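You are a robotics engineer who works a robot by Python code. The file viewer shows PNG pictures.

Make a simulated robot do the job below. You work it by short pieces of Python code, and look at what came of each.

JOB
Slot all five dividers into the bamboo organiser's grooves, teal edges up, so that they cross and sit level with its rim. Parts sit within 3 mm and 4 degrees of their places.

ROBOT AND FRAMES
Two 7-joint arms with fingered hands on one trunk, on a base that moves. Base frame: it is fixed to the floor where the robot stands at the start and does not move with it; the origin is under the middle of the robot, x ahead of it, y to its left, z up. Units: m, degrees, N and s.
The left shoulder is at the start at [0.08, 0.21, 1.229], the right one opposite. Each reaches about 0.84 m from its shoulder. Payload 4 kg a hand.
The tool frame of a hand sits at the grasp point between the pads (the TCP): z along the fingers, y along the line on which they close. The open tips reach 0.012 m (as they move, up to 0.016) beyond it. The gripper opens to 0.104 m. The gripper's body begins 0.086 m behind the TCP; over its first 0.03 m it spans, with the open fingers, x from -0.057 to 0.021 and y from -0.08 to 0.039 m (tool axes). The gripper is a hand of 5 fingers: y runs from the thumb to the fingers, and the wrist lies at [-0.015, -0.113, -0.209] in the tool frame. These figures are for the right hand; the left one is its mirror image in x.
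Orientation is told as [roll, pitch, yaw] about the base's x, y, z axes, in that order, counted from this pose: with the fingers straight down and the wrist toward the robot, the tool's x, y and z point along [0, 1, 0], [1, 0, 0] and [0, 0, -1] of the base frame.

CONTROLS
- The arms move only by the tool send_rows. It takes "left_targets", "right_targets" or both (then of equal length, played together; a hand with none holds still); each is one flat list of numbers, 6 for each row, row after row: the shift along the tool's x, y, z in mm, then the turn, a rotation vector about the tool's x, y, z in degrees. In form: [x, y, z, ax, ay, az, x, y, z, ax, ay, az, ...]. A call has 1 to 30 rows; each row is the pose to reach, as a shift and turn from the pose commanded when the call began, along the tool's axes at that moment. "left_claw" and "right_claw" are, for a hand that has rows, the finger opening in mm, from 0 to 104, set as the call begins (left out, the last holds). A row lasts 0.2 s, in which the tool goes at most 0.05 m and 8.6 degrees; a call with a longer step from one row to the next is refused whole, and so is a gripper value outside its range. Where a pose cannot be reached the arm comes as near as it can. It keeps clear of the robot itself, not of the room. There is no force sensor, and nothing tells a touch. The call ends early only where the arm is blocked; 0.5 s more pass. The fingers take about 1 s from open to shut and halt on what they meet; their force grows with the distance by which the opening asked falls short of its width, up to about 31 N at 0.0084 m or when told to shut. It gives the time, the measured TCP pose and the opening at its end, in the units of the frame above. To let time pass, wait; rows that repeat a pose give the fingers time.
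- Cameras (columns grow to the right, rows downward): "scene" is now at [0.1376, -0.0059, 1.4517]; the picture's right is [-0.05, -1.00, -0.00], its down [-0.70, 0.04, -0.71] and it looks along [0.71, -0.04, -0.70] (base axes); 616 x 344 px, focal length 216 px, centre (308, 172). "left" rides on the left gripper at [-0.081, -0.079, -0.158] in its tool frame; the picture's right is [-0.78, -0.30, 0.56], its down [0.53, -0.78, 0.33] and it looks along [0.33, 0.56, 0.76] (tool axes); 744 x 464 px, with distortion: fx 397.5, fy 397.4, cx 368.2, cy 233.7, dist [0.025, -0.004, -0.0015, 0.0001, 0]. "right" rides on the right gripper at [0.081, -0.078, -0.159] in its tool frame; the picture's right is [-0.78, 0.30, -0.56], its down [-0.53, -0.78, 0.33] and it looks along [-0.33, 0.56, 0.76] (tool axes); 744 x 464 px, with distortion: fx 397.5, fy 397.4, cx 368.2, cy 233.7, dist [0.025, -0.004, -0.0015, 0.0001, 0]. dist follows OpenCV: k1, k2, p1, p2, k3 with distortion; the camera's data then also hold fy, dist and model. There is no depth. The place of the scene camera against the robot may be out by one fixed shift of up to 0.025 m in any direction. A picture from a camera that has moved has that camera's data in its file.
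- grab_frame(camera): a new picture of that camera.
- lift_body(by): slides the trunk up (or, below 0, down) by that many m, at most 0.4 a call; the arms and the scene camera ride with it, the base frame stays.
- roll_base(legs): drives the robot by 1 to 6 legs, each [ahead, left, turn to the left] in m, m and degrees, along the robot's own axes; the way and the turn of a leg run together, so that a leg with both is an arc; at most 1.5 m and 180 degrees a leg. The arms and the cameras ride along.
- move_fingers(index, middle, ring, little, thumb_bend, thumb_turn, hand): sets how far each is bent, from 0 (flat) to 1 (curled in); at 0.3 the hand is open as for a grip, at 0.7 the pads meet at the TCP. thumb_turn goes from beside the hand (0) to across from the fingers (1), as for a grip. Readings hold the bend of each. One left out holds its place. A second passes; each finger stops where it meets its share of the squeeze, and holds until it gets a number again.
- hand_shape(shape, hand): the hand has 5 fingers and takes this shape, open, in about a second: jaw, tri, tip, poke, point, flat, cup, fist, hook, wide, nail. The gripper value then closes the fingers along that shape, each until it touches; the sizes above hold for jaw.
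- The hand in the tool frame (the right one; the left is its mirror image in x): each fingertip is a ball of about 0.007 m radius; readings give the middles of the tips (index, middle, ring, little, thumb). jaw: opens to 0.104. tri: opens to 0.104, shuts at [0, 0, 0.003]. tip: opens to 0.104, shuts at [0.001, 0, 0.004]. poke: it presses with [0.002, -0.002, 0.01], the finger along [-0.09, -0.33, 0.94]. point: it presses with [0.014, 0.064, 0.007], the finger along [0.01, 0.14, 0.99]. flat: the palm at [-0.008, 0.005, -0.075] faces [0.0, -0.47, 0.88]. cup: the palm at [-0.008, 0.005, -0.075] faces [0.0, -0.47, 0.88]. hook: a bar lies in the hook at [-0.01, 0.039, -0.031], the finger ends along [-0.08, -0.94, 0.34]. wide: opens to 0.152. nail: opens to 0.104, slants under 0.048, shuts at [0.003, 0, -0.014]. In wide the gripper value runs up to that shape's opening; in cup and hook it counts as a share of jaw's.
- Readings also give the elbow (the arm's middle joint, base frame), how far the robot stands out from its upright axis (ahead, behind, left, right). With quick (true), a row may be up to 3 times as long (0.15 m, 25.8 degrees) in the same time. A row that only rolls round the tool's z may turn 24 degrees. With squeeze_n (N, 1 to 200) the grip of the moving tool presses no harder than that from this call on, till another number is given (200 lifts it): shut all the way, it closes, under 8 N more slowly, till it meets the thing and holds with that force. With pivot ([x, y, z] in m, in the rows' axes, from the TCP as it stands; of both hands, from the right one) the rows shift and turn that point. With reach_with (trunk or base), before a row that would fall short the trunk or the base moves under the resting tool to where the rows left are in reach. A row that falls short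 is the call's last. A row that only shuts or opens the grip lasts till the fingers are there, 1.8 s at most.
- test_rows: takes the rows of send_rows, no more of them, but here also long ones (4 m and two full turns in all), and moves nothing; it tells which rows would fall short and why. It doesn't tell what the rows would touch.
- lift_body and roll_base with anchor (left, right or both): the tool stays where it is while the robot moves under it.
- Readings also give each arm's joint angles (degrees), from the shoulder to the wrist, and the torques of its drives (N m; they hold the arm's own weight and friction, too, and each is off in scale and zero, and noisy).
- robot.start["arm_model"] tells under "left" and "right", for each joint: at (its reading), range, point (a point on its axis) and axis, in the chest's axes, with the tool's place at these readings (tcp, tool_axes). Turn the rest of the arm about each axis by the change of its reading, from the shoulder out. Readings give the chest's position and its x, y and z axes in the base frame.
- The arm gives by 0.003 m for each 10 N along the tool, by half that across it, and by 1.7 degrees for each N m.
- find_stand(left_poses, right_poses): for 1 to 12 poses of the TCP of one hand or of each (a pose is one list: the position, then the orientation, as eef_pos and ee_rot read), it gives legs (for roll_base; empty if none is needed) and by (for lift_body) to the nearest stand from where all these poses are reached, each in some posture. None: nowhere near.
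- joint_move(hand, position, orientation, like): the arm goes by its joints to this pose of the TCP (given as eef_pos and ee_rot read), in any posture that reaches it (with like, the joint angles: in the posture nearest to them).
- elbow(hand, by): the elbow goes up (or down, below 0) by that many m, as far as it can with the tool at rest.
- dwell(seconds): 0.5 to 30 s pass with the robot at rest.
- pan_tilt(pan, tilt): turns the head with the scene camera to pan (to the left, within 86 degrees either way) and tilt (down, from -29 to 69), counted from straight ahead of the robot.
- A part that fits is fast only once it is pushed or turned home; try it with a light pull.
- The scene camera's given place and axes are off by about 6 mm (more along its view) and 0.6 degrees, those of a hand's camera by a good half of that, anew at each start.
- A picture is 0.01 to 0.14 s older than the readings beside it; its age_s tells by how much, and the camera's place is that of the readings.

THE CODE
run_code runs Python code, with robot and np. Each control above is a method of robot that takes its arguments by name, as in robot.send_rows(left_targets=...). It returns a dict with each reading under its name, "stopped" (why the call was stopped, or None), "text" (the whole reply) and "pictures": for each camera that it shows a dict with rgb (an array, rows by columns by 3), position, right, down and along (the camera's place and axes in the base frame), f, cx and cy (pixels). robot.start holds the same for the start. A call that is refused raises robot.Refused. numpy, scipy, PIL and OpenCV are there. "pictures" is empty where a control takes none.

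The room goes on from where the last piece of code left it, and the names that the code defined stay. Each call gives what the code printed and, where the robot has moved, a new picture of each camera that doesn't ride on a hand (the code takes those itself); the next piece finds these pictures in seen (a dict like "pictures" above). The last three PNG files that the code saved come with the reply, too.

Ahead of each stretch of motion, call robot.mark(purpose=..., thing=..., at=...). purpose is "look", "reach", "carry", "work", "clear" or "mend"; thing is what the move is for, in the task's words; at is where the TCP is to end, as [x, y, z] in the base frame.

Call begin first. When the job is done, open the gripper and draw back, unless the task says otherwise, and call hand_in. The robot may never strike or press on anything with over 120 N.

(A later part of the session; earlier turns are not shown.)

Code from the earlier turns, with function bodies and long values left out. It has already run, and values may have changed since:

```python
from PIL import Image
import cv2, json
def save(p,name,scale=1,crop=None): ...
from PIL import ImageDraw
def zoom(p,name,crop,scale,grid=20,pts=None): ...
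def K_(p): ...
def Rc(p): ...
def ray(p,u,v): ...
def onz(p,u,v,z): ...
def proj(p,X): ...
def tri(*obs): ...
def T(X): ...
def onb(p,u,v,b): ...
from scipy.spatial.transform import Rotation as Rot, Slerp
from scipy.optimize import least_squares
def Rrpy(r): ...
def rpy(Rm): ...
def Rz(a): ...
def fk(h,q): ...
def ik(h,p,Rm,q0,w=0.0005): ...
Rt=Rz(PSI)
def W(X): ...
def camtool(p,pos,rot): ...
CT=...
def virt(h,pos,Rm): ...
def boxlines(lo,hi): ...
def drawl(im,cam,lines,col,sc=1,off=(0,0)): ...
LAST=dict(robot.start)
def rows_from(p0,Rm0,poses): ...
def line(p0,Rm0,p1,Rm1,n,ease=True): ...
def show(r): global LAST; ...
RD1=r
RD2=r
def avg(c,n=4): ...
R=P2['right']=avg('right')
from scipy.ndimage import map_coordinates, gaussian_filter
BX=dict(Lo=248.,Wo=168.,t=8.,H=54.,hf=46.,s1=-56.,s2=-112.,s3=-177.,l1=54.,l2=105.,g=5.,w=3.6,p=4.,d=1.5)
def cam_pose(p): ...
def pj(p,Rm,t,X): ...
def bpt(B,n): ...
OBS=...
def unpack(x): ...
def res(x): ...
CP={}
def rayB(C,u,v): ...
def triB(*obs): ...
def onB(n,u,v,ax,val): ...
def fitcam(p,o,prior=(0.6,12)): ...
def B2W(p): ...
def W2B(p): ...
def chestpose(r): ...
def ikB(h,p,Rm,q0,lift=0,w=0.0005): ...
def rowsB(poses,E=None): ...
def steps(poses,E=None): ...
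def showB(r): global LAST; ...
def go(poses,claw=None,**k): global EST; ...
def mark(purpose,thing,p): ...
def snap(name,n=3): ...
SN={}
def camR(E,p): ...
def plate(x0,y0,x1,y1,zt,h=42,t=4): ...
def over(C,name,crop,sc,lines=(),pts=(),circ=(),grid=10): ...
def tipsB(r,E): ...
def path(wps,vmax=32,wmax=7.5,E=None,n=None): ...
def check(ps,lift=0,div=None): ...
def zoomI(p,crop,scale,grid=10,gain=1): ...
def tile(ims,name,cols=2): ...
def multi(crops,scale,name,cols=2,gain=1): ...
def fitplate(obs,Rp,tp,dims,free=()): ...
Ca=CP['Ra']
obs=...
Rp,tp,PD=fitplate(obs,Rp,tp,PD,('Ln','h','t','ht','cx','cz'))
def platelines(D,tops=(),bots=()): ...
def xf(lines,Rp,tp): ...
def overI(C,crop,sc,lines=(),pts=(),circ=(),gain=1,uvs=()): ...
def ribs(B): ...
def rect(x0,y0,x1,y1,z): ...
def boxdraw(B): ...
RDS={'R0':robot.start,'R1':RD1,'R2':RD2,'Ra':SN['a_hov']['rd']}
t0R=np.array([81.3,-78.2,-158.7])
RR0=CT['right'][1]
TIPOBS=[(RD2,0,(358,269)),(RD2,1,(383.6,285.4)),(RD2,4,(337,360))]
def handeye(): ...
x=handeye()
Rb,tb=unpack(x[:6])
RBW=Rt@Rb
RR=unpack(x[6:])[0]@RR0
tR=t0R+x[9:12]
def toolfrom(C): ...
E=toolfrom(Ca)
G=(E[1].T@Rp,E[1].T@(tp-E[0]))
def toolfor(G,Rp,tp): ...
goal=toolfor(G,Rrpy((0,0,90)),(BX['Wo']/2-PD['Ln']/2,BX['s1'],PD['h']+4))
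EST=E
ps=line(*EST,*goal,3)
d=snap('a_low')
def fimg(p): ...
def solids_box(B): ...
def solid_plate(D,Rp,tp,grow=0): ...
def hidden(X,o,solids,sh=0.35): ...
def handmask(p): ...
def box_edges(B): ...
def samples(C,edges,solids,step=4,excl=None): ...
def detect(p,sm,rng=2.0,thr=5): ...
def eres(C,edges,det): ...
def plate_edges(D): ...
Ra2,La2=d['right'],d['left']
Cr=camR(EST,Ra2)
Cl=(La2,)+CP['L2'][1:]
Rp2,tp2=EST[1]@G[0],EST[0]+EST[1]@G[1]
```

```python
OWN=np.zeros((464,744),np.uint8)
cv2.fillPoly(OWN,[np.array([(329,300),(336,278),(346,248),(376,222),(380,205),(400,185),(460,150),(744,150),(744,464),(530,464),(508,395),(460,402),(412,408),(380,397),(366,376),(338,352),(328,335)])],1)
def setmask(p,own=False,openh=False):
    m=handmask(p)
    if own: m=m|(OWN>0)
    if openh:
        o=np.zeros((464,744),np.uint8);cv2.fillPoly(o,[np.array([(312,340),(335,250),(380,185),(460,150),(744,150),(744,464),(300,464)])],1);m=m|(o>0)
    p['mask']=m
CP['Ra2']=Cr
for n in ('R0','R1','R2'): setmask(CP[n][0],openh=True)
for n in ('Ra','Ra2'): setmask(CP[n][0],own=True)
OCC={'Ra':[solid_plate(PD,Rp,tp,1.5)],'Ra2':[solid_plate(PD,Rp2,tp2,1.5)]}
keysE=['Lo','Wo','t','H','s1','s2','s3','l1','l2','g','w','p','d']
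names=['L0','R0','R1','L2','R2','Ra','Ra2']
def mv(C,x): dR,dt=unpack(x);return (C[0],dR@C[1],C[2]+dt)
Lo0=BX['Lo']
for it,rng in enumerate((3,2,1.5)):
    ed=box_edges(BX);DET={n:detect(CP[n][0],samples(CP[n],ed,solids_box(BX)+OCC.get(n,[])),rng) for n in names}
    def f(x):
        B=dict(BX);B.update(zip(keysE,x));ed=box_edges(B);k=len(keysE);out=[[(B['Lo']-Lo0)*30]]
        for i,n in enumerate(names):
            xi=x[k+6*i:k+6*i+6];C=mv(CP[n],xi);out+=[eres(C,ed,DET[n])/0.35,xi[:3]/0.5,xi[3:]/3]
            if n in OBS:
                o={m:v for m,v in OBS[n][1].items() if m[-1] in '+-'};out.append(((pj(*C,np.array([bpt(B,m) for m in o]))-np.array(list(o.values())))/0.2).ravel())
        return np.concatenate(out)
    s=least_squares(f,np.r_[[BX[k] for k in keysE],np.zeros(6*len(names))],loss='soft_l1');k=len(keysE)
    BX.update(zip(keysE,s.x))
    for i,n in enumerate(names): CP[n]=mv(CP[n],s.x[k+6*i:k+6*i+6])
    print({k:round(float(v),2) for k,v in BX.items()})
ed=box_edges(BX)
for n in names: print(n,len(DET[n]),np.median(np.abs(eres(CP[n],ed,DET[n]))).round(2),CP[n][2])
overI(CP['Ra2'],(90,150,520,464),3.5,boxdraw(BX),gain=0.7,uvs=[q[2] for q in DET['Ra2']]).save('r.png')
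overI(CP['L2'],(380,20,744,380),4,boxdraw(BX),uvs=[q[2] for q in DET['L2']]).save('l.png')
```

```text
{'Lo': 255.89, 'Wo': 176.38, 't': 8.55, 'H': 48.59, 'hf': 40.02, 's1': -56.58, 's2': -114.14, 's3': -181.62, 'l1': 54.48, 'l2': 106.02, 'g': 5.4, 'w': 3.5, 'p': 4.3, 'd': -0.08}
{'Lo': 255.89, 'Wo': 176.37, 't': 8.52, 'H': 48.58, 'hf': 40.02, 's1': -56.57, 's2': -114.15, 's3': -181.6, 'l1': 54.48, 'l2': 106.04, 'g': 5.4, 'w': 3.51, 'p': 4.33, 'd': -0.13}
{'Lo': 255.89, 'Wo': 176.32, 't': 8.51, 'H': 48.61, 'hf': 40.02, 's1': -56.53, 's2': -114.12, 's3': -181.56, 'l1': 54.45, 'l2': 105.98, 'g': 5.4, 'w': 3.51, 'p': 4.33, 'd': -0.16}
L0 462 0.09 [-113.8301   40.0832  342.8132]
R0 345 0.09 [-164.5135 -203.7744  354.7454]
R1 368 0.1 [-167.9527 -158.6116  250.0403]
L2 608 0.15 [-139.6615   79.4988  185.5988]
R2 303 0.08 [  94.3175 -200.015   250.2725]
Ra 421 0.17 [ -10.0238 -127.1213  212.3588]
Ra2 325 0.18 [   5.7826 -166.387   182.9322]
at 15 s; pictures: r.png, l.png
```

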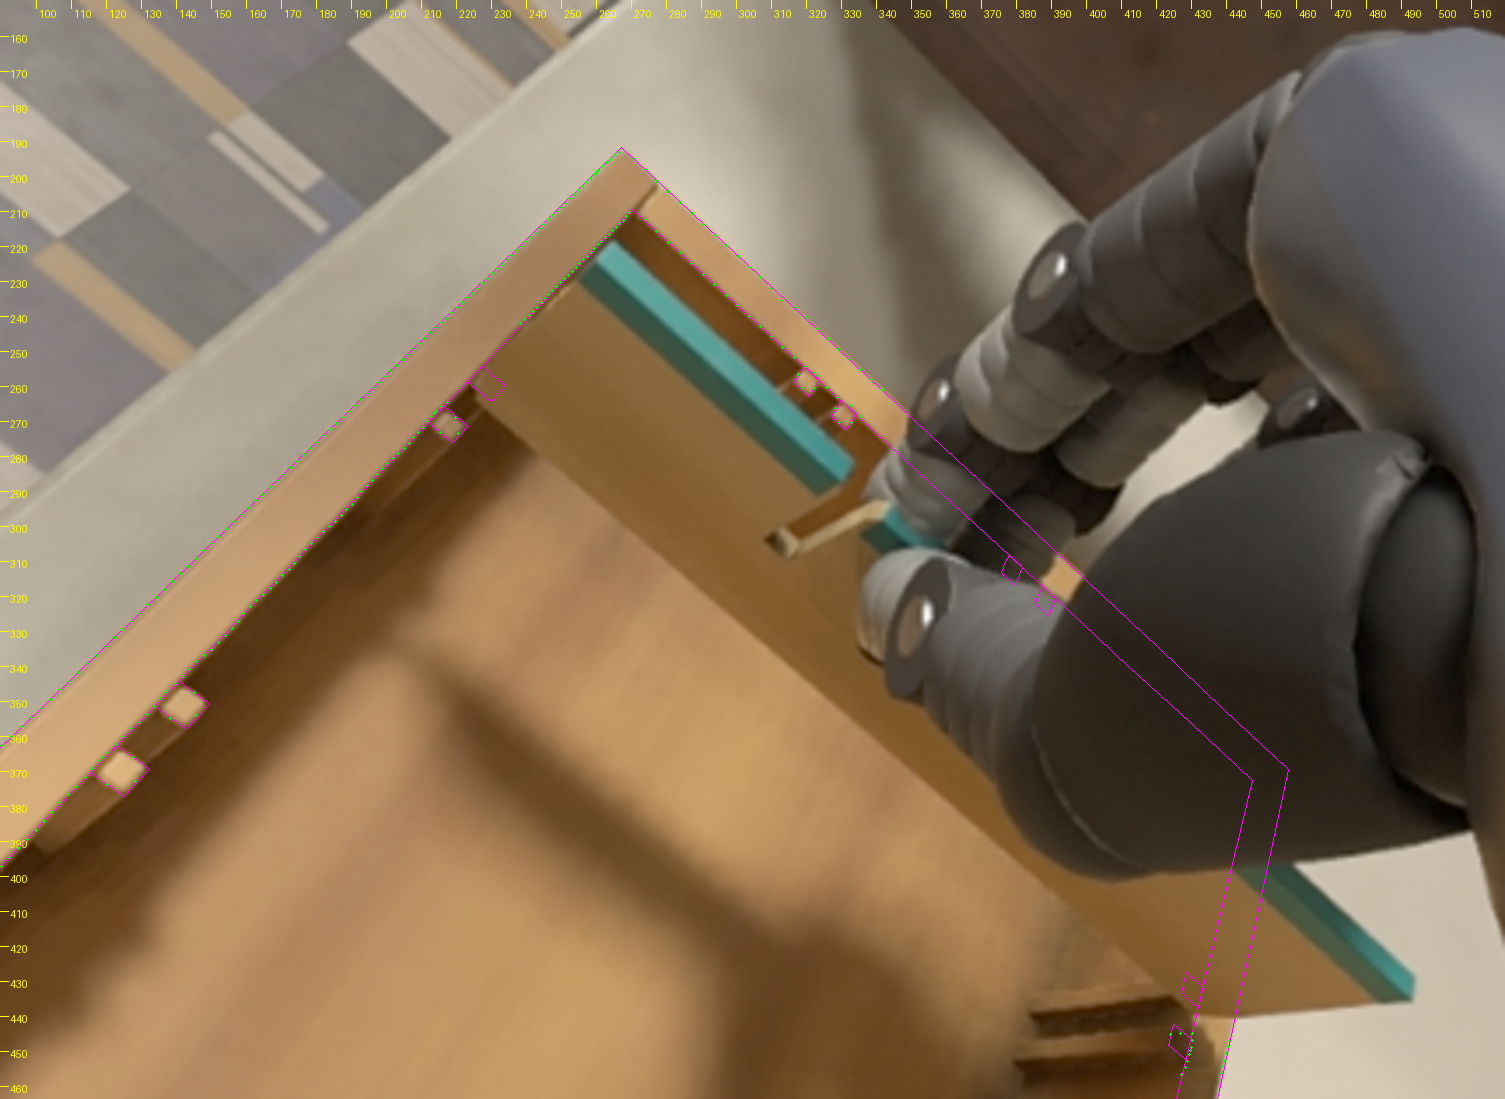

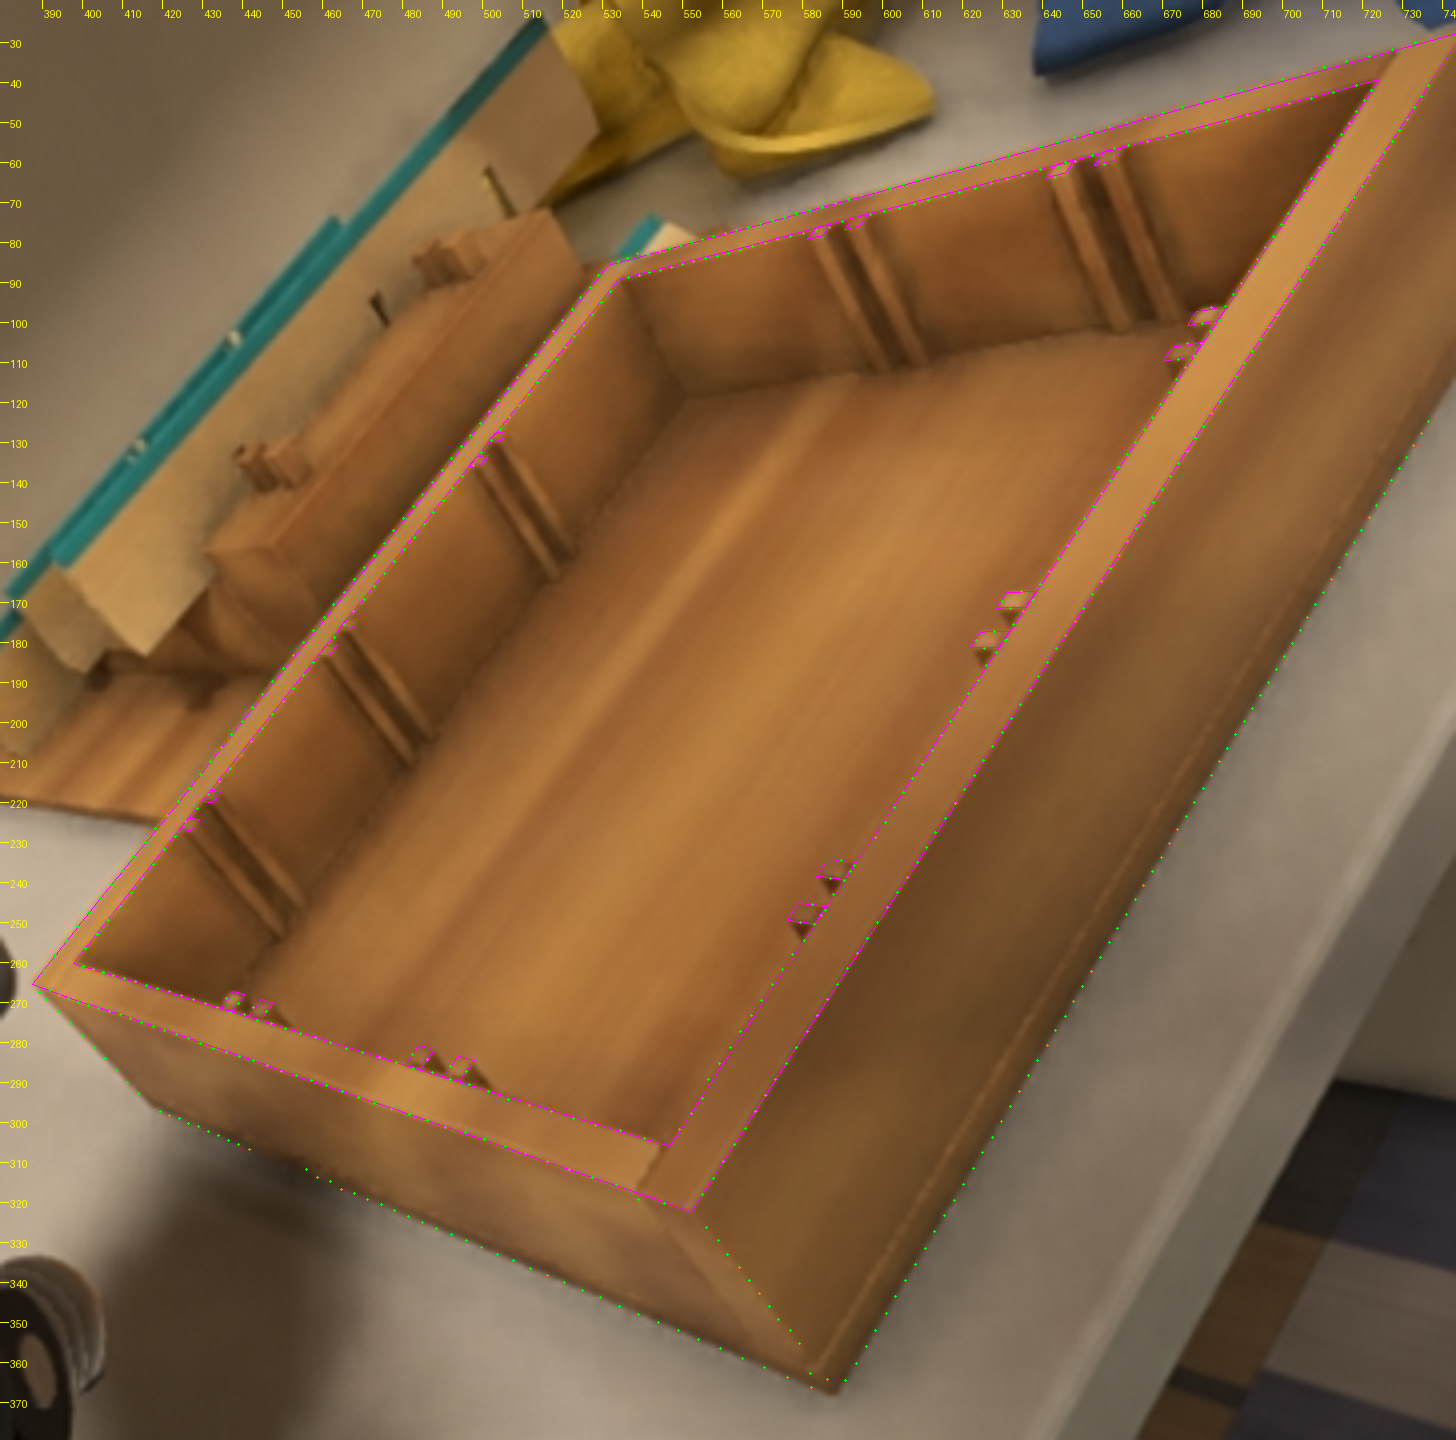

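```python
CLs=CP['L2'][1:]
PLACED=[]
def measure(d,E,G,D,free=(),rngs=(3,2,1.5),plate=True,Cr0=None,verbose=True):
    global CLs
    setmask(d['right'],own=True);setmask(d['left'])
    Cr=Cr0 or camR(E,d['right']);Cl=(d['left'],)+tuple(CLs);Cr_p=Cr;Cl_p=Cl
    Rp,tp=E[1]@G[0],E[0]+E[1]@G[1];D=dict(D)
    eb=box_edges(BX)
    ex=[solid_plate(*q,grow=1.0) for q in PLACED]
    for rng in rngs:
        sb=solids_box(BX);ep=xf(plate_edges(D),Rp,tp)
        db=[detect(C[0],samples(C,eb,sb+ex+[solid_plate(D,Rp,tp,1.2)]),rng) for C in (Cl,Cr)]
        dp=[detect(C[0],samples(C,ep,sb+ex+[solid_plate(D,Rp,tp)],3),rng) for C in (Cl,Cr)]
        cen=tp+Rp@np.array([-D['Ln']/2,0,D['h']/2])
        def mk(x):
            dR,dt=unpack(x[12:18]);D2=dict(D);D2.update(zip(free,x[18:]))
            return mv(Cl,x[:6]),mv(Cr,x[6:12]),dR@Rp,dR@(tp-cen)+cen+dt,D2
        def f(x):
            a,b,R2,t2,D2=mk(x);e2=xf(plate_edges(D2),R2,t2)
            return np.concatenate([eres(a,eb,db[0])/0.3,eres(b,eb,db[1])/0.3,eres(a,e2,dp[0])/0.3,eres(b,e2,dp[1])/0.3,
               Rot.from_matrix(a[1]@Cl_p[1].T).as_rotvec(degrees=True)/0.05,(a[2]-Cl_p[2])/0.3,Rot.from_matrix(b[1]@Cr_p[1].T).as_rotvec(degrees=True)/0.15,(b[2]-Cr_p[2])/0.8,x[12:15]/3,x[15:18]/3,(x[18:]-np.array([D[k] for k in free]))/1])
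        s=least_squares(f,np.r_[np.zeros(18),[D[k] for k in free]],loss='soft_l1')
        Cl,Cr,Rp,tp,D=mk(s.x)
    ep=xf(plate_edges(D),Rp,tp);E2=toolfrom(Cr);G2=(E2[1].T@Rp,E2[1].T@(tp-E2[0]))
    if verbose:
        print('n',[len(q) for q in db+dp],'med',[round(float(np.median(np.abs(eres(C,e,q)))),2) if q else None for C,e,q in zip((Cl,Cr,Cl,Cr),(eb,eb,ep,ep),db+dp)])
        print('left cam moved',(Cl[2]-Cl_p[2]).round(2),Rot.from_matrix(Cl[1]@Cl_p[1].T).as_rotvec(degrees=True).round(2))
        print('tool',E2[0].round(2),rpy(E2[1]).round(2),'vs',E[0].round(2),rpy(E[1]).round(2))
        print('plate rpy',rpy(Rp).round(2),{k:round(float(D[k]),2) for k in free},'grip',Rot.from_matrix(G2[0]).as_rotvec(degrees=True).round(2),G2[1].round(2))
        for n,q in (('A top',(0,0,0)),('A bot',(0,0,D['h'])),('B top',(-D['Ln'],0,0)),('B bot',(-D['Ln'],0,D['h']))): print(' ',n,(Rp@np.array(q)+tp).round(2))
    return dict(E=E2,G=G2,D=D,Rp=Rp,tp=tp,Cl=Cl,Cr=Cr,dp=dp,db=db)
def viewM(M,cr=(90,100,520,464),cl=(380,20,744,340)):
    ln=xf(plate_edges(M['D']),M['Rp'],M['tp'])
    overI(M['Cr'],cr,3.5,ln+boxdraw(BX),gain=0.7,uvs=[q[2] for q in M['dp'][1]+M['db'][1]]).save('r.png')
    overI(M['Cl'],cl,4,ln+boxdraw(BX),gain=0.7,uvs=[q[2] for q in M['dp'][0]+M['db'][0]]).save('l.png')
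M0=measure(SN['a_hov'],toolfrom(CP['Ra']),G,PD,free=('Ln','h','t','ht'))
M=measure(SN['a_low'],EST,G,PD,free=('Ln','h','t','ht'),Cr0=CP['Ra2'])
viewM(M)
```

```text
n [561, 416, 110, 256] med [0.14, 0.18, 0.09, 0.09]
left cam moved [ 0.29  0.35 -0.02] [-0.03  0.01  0.04]
tool [ 69.55 -53.47  56.28] [-0.21  0.79 90.06] vs [ 69.66 -53.9   55.22] [-0.17  0.08 90.09]
plate rpy [ 0.2   8.92 78.3 ] {'Ln': 158.9, 'h': 41.86, 't': 4.05, 'ht': 5.56} grip [ 8.1   1.4  11.73] [59.83 12.42 -3.95]
  A top [  9.7  -41.05  59.85]
  A bot [  8.24 -47.38  18.49]
  B top [165.28 -73.36  59.31]
  B bot [163.82 -79.69  17.95]
n [532, 311, 131, 257] med [0.13, 0.17, 0.11, 0.07]
left cam moved [0.2  0.06 0.1 ] [0.   0.01 0.06]
tool [ 69.82 -54.95  42.33] [ -1.88  -8.38 101.83] vs [ 70.43 -55.49  41.36] [ -1.92  -8.64 102.05]
plate rpy [ 0.48 -0.01 90.08] {'Ln': 157.61, 'h': 41.41, 't': 4.03, 'ht': 5.63} grip [ 8.48  1.48 11.63] [59.88 11.9  -4.88]
  A top [  8.76 -56.15  46.95]
  A bot [  8.42 -56.14   5.54]
  B top [166.37 -55.93  45.64]
  B bot [166.03 -55.92   4.22]
at 15 s; pictures: r.png, l.png
```

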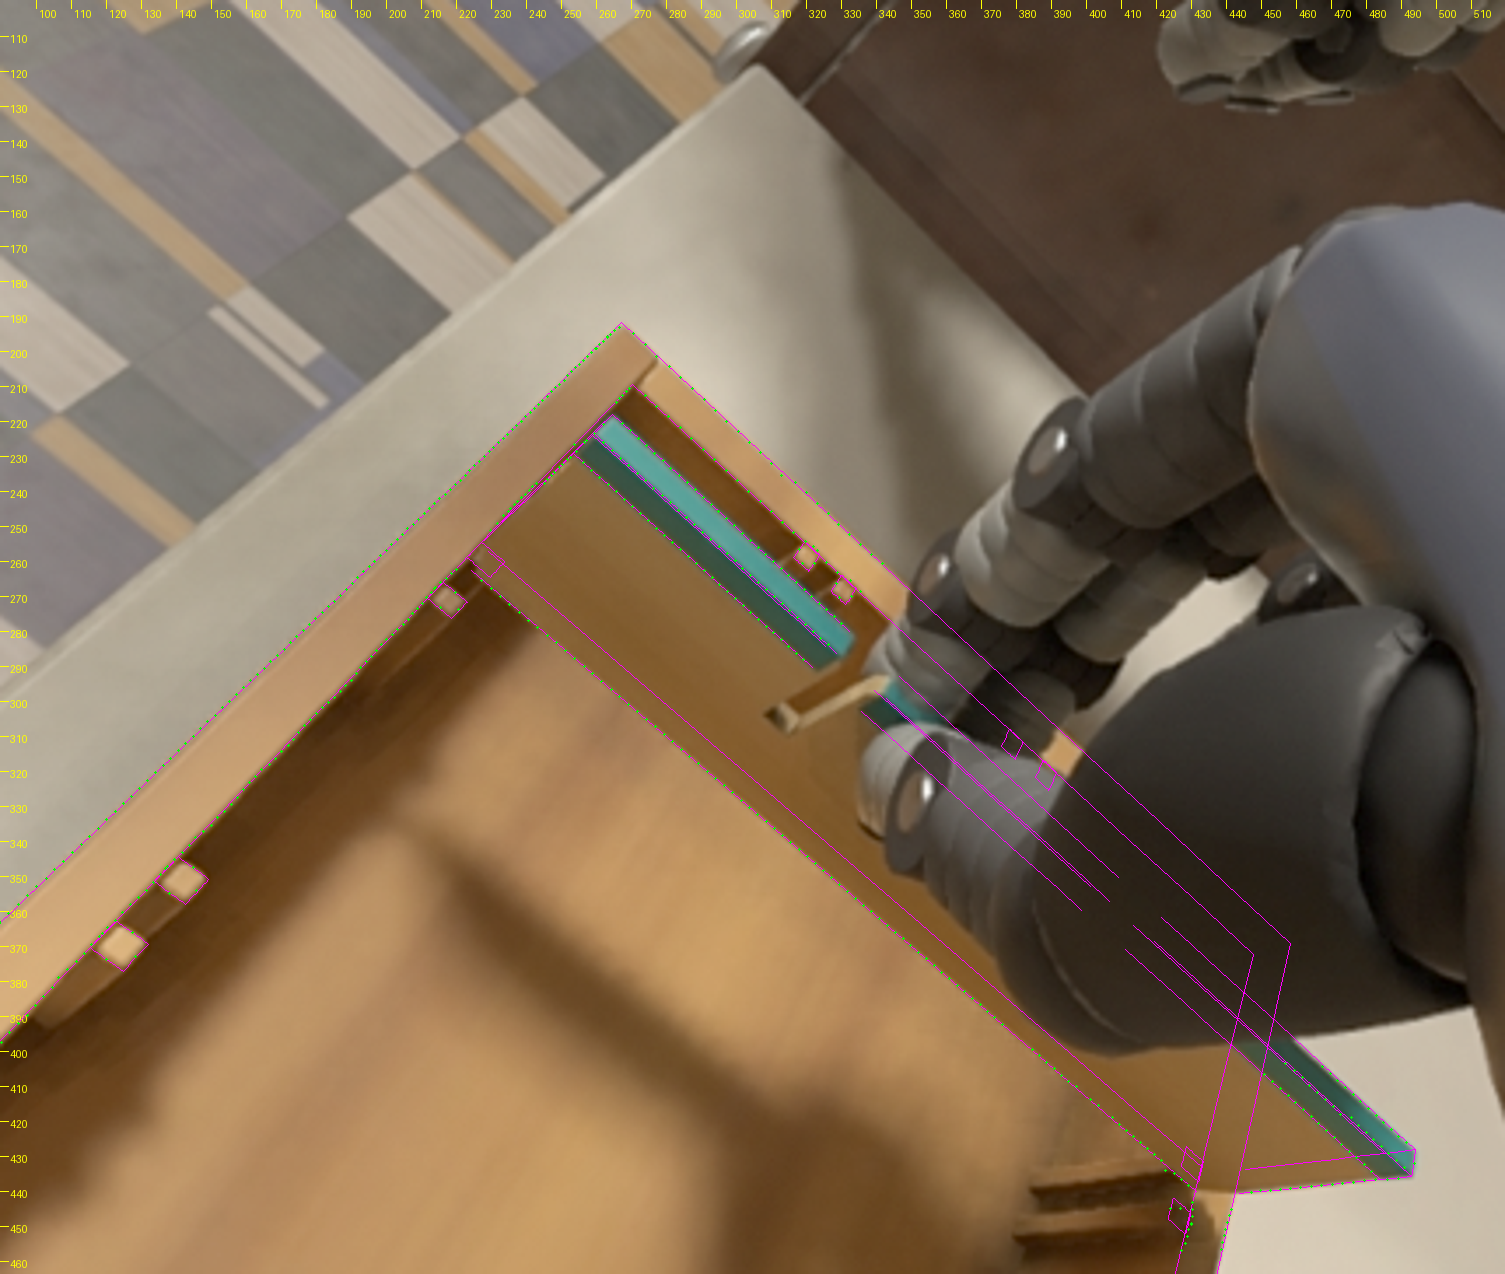

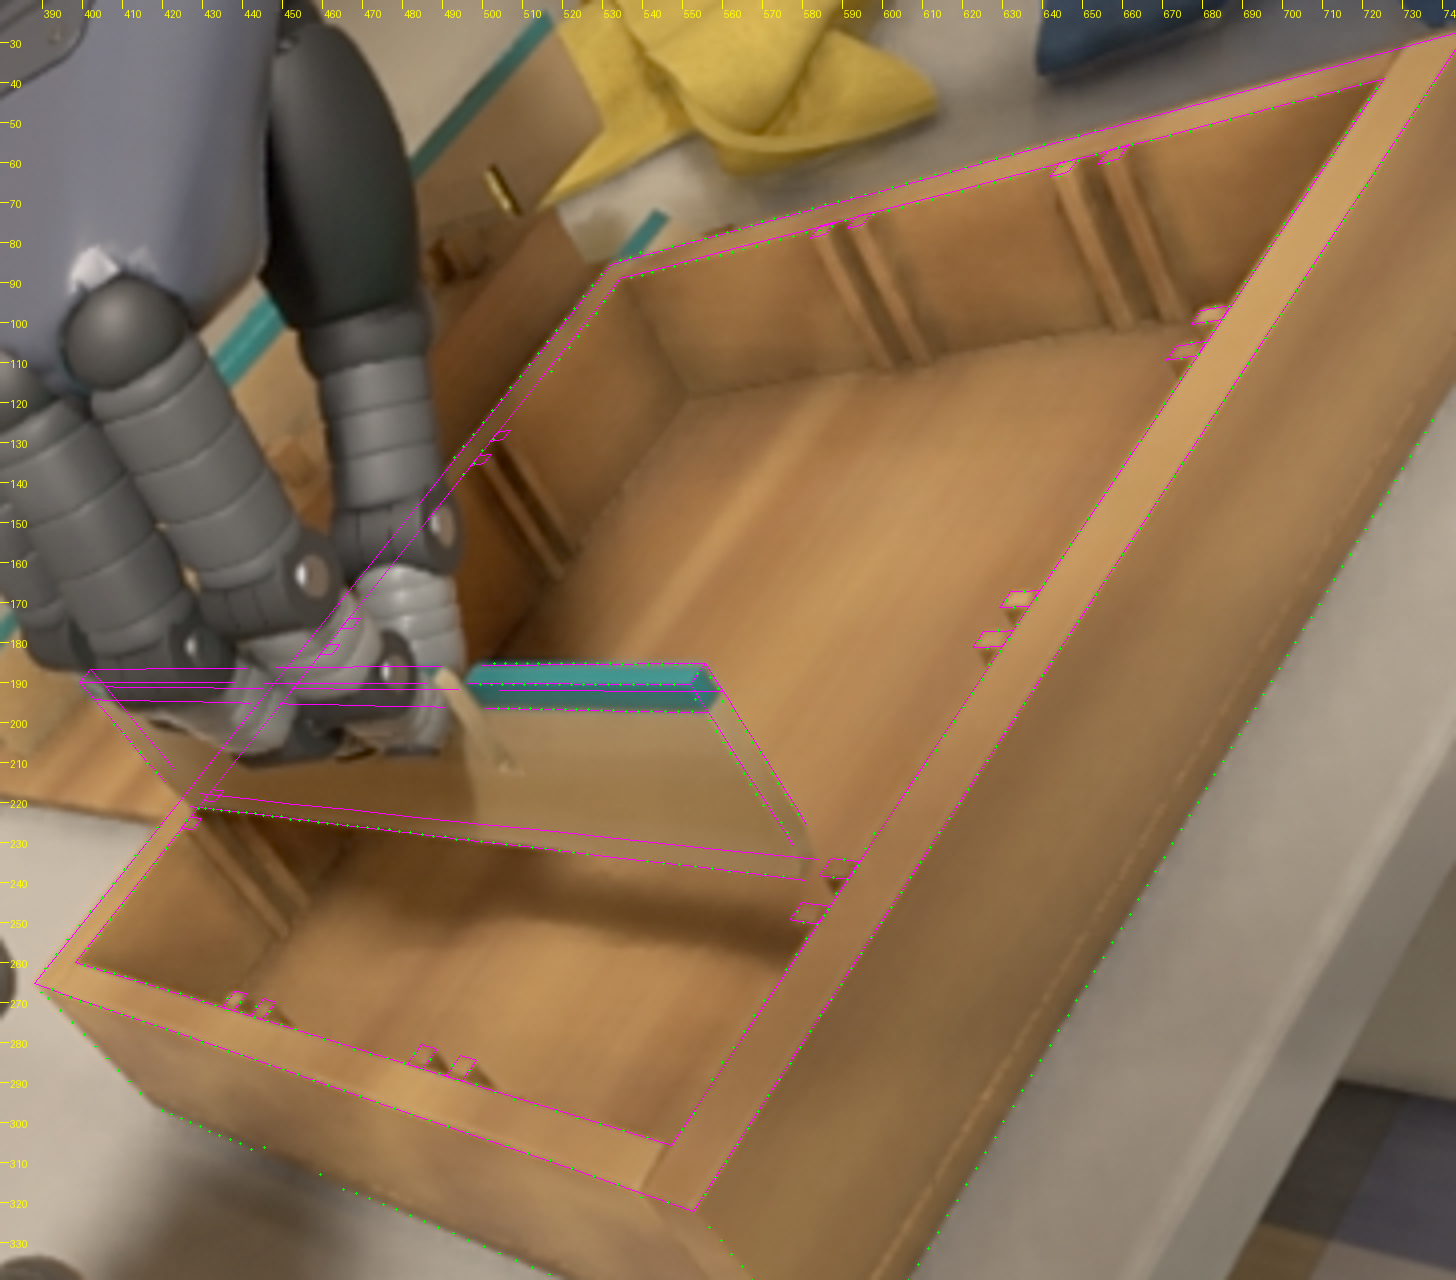

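```python
PD=M['D'];PD.update(Ln=157.8,h=41.5,t=4.0,ht=5.6);G=M['G'];EST=M['E'];CLs=M['Cl'][1:]
def shortgoal(G,s,zbot,dx=0,dy=0): return toolfor(G,Rrpy((0,0,90)),(BX['Wo']/2-PD['Ln']/2+dx,BX[s]+dy,PD['h']+zbot))
ps=[shortgoal(G,'s1',z) for z in (3.5,1.5,-1.5,-5)]
go(ps)
d=snap('a_in');M=measure(d,EST,G,PD);viewM(M)
```

```text
t 16.3 stopped None chest [0.251, -0.1235, 1.2287]
 tcp [ 70.2 -56.1  32.8] [ -2.64  -8.22 102.02] gap 0.0003 q [-0.1, 26.8, -21.8, 86.2, 53.7, -94.4, -68.4] elb [-144. -311.  101.]
 tips [[4.9, 7.7, 3.8], [-9.5, 5.9, 4.3], [-27.7, 3.0, -0.2], [-41.8, 4.1, -12.1], [-0.4, -5.7, 1.3]] [0.7, 0.7, 0.71, 0.71, 0.69, 1.0] tq [0.19, 13.8, 0.98, 3.51, 1.01, 0.45, 0.02]
 est [ 70.4 -55.4  32.4] [ -2.35  -8.27 101.82]
n [523, 319, 136, 258] med [0.12, 0.2, 0.1, 0.09]
left cam moved [-0.09  0.07  0.06] [-0.01  0.01 -0.01]
tool [ 70.25 -55.01  33.24] [ -2.49  -8.11 101.86] vs [ 70.36 -55.43  32.39] [ -2.35  -8.27 101.82]
plate rpy [-0.61 -0.25 90.15] {} grip [ 8.15  1.02 11.47] [59.59 11.55 -4.28]
  A top [  9.5  -56.33  36.54]
  A bot [  9.95 -56.15  -4.96]
  B top [167.29 -55.92  38.23]
  B bot [167.74 -55.74  -3.27]
at 16 s; pictures: scene, r.png, l.png
```

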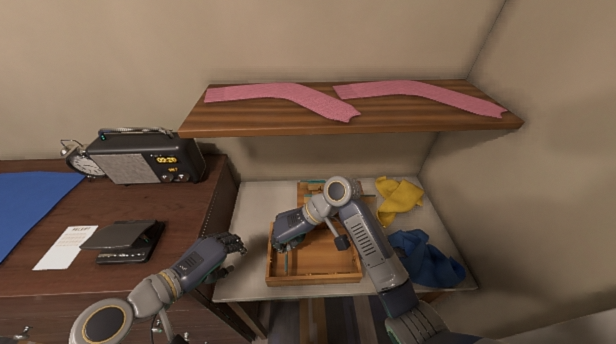

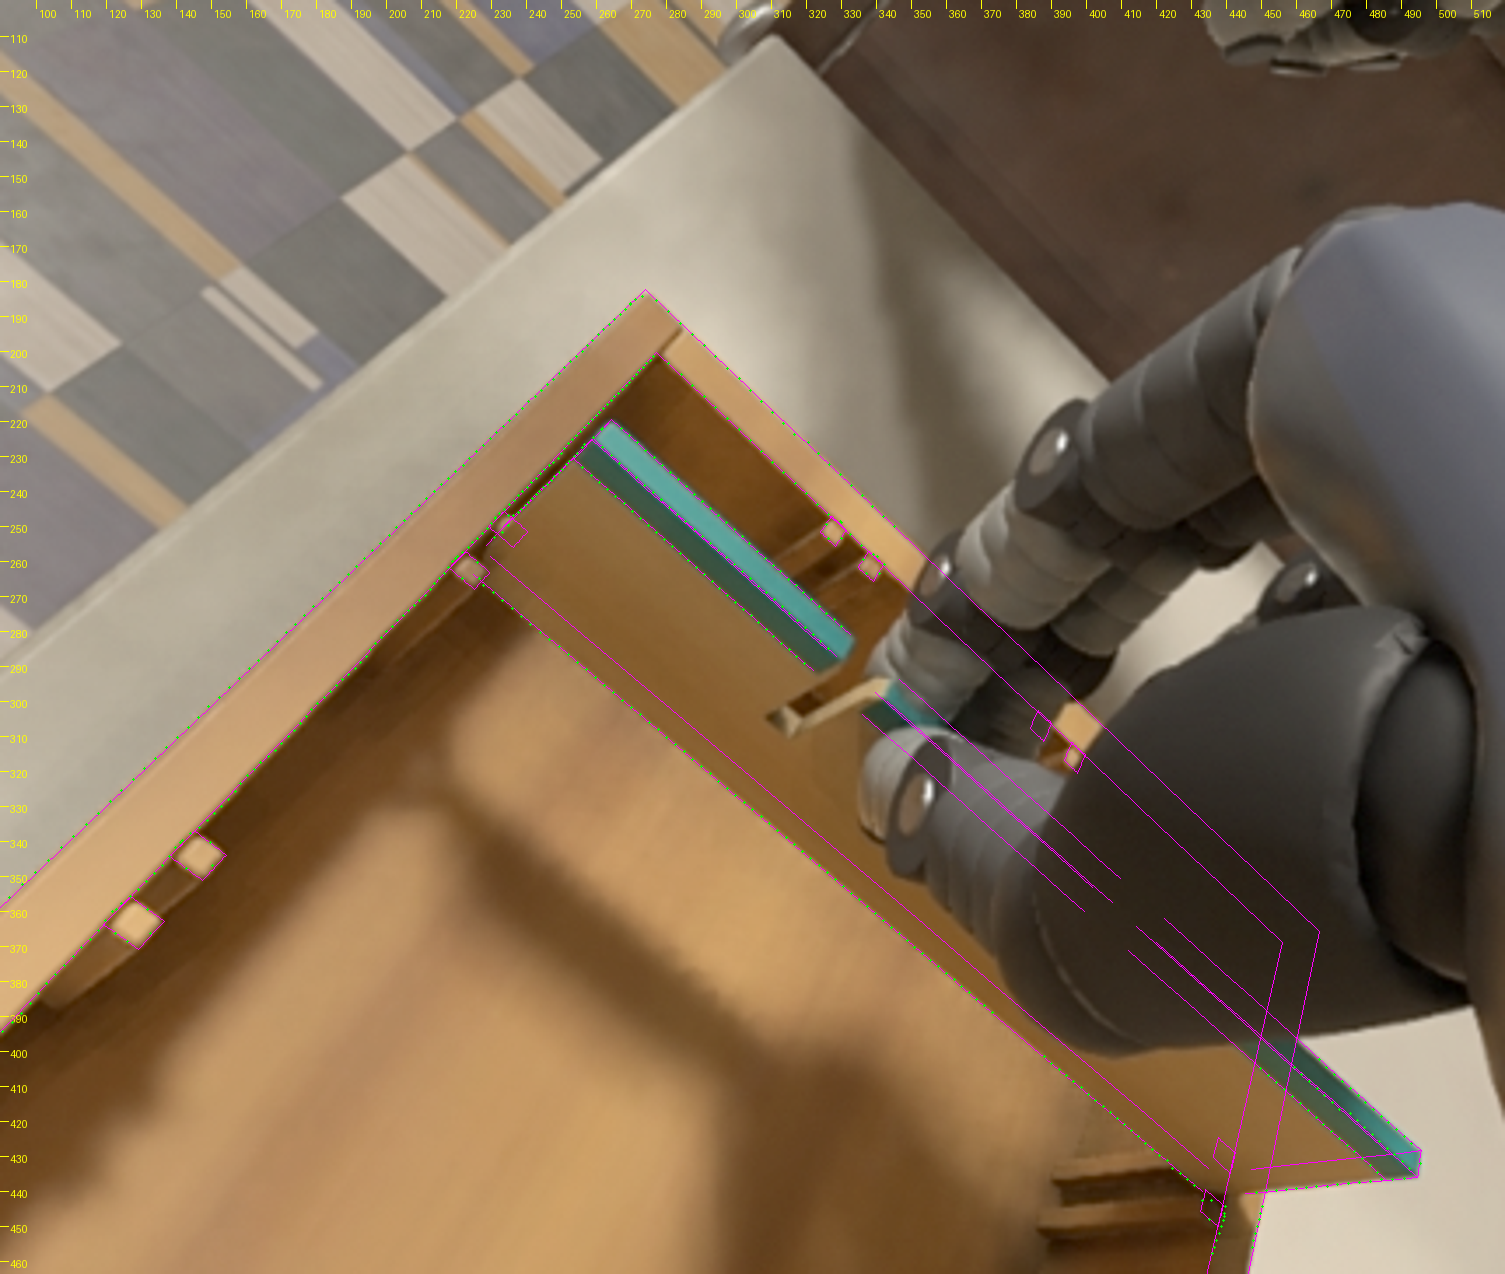

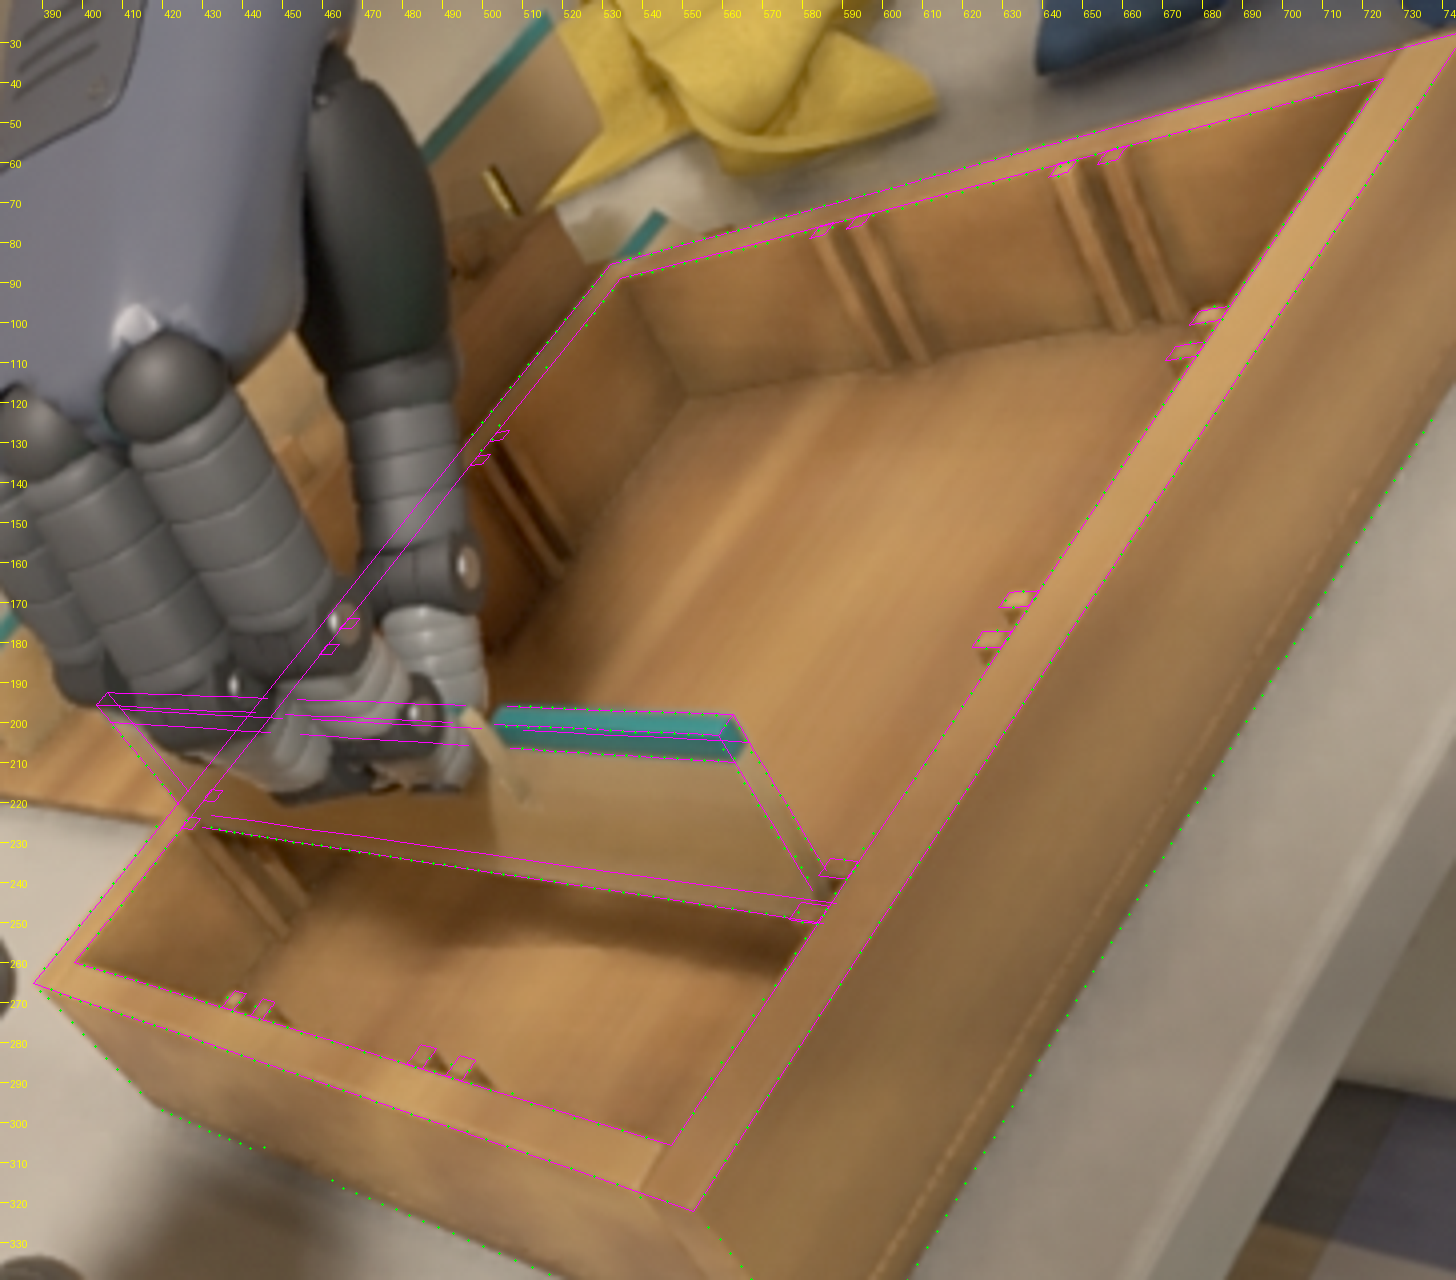

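```python
G=M['G'];EST=M['E']
mark('work','short divider with two top notches',shortgoal(G,'s1',-42)[0])
ps=[shortgoal(G,'s1',z,dy=0.1) for z in (-9,-17,-26,-34,-39.5,-42.5)]
go(ps)
d=snap('a_seat');M=measure(d,EST,G,PD);viewM(M,cr=(90,60,520,464))
```

```text
t 17.7 stopped None chest [0.2509, -0.1238, 1.2288]
 tcp [ 69.6 -56.3  -5.6] [ -2.04  -8.42 101.82] gap 0.0004 q [0.0, 24.3, -22.1, 81.7, 52.9, -90.3, -73.4] elb [-153. -310.   95.]
 tips [[4.9, 7.7, 3.8], [-10.8, 4.9, 3.4], [-27.7, 3.0, -0.2], [-41.8, 4.1, -12.1], [-0.4, -5.9, 1.9]] [0.7, 0.71, 0.71, 0.71, 0.69, 1.0] tq [0.12, 10.65, 0.55, 2.49, 0.37, 0.31, -0.1]
 est [ 70.  -55.3  -5. ] [ -1.84  -7.99 101.61]
n [521, 320, 79, 214] med [0.12, 0.25, 0.11, 0.05]
left cam moved [-0.18 -0.12  0.01] [-0.01 -0.01 -0.01]
tool [ 69.86 -54.81  -4.12] [ -2.16  -8.32 101.74] vs [ 69.97 -55.29  -4.95] [ -1.84  -7.99 101.61]
plate rpy [ 0.03 -0.19 89.96] {} grip [ 8.32  1.31 11.61] [59.12 11.6  -5.09]
  A top [  9.59 -56.04   0.39]
  A bot [  9.56 -55.9  -41.11]
  B top [167.39 -56.15   0.29]
  B bot [167.36 -56.02 -41.21]
at 18 s; pictures: scene, r.png, l.png
```

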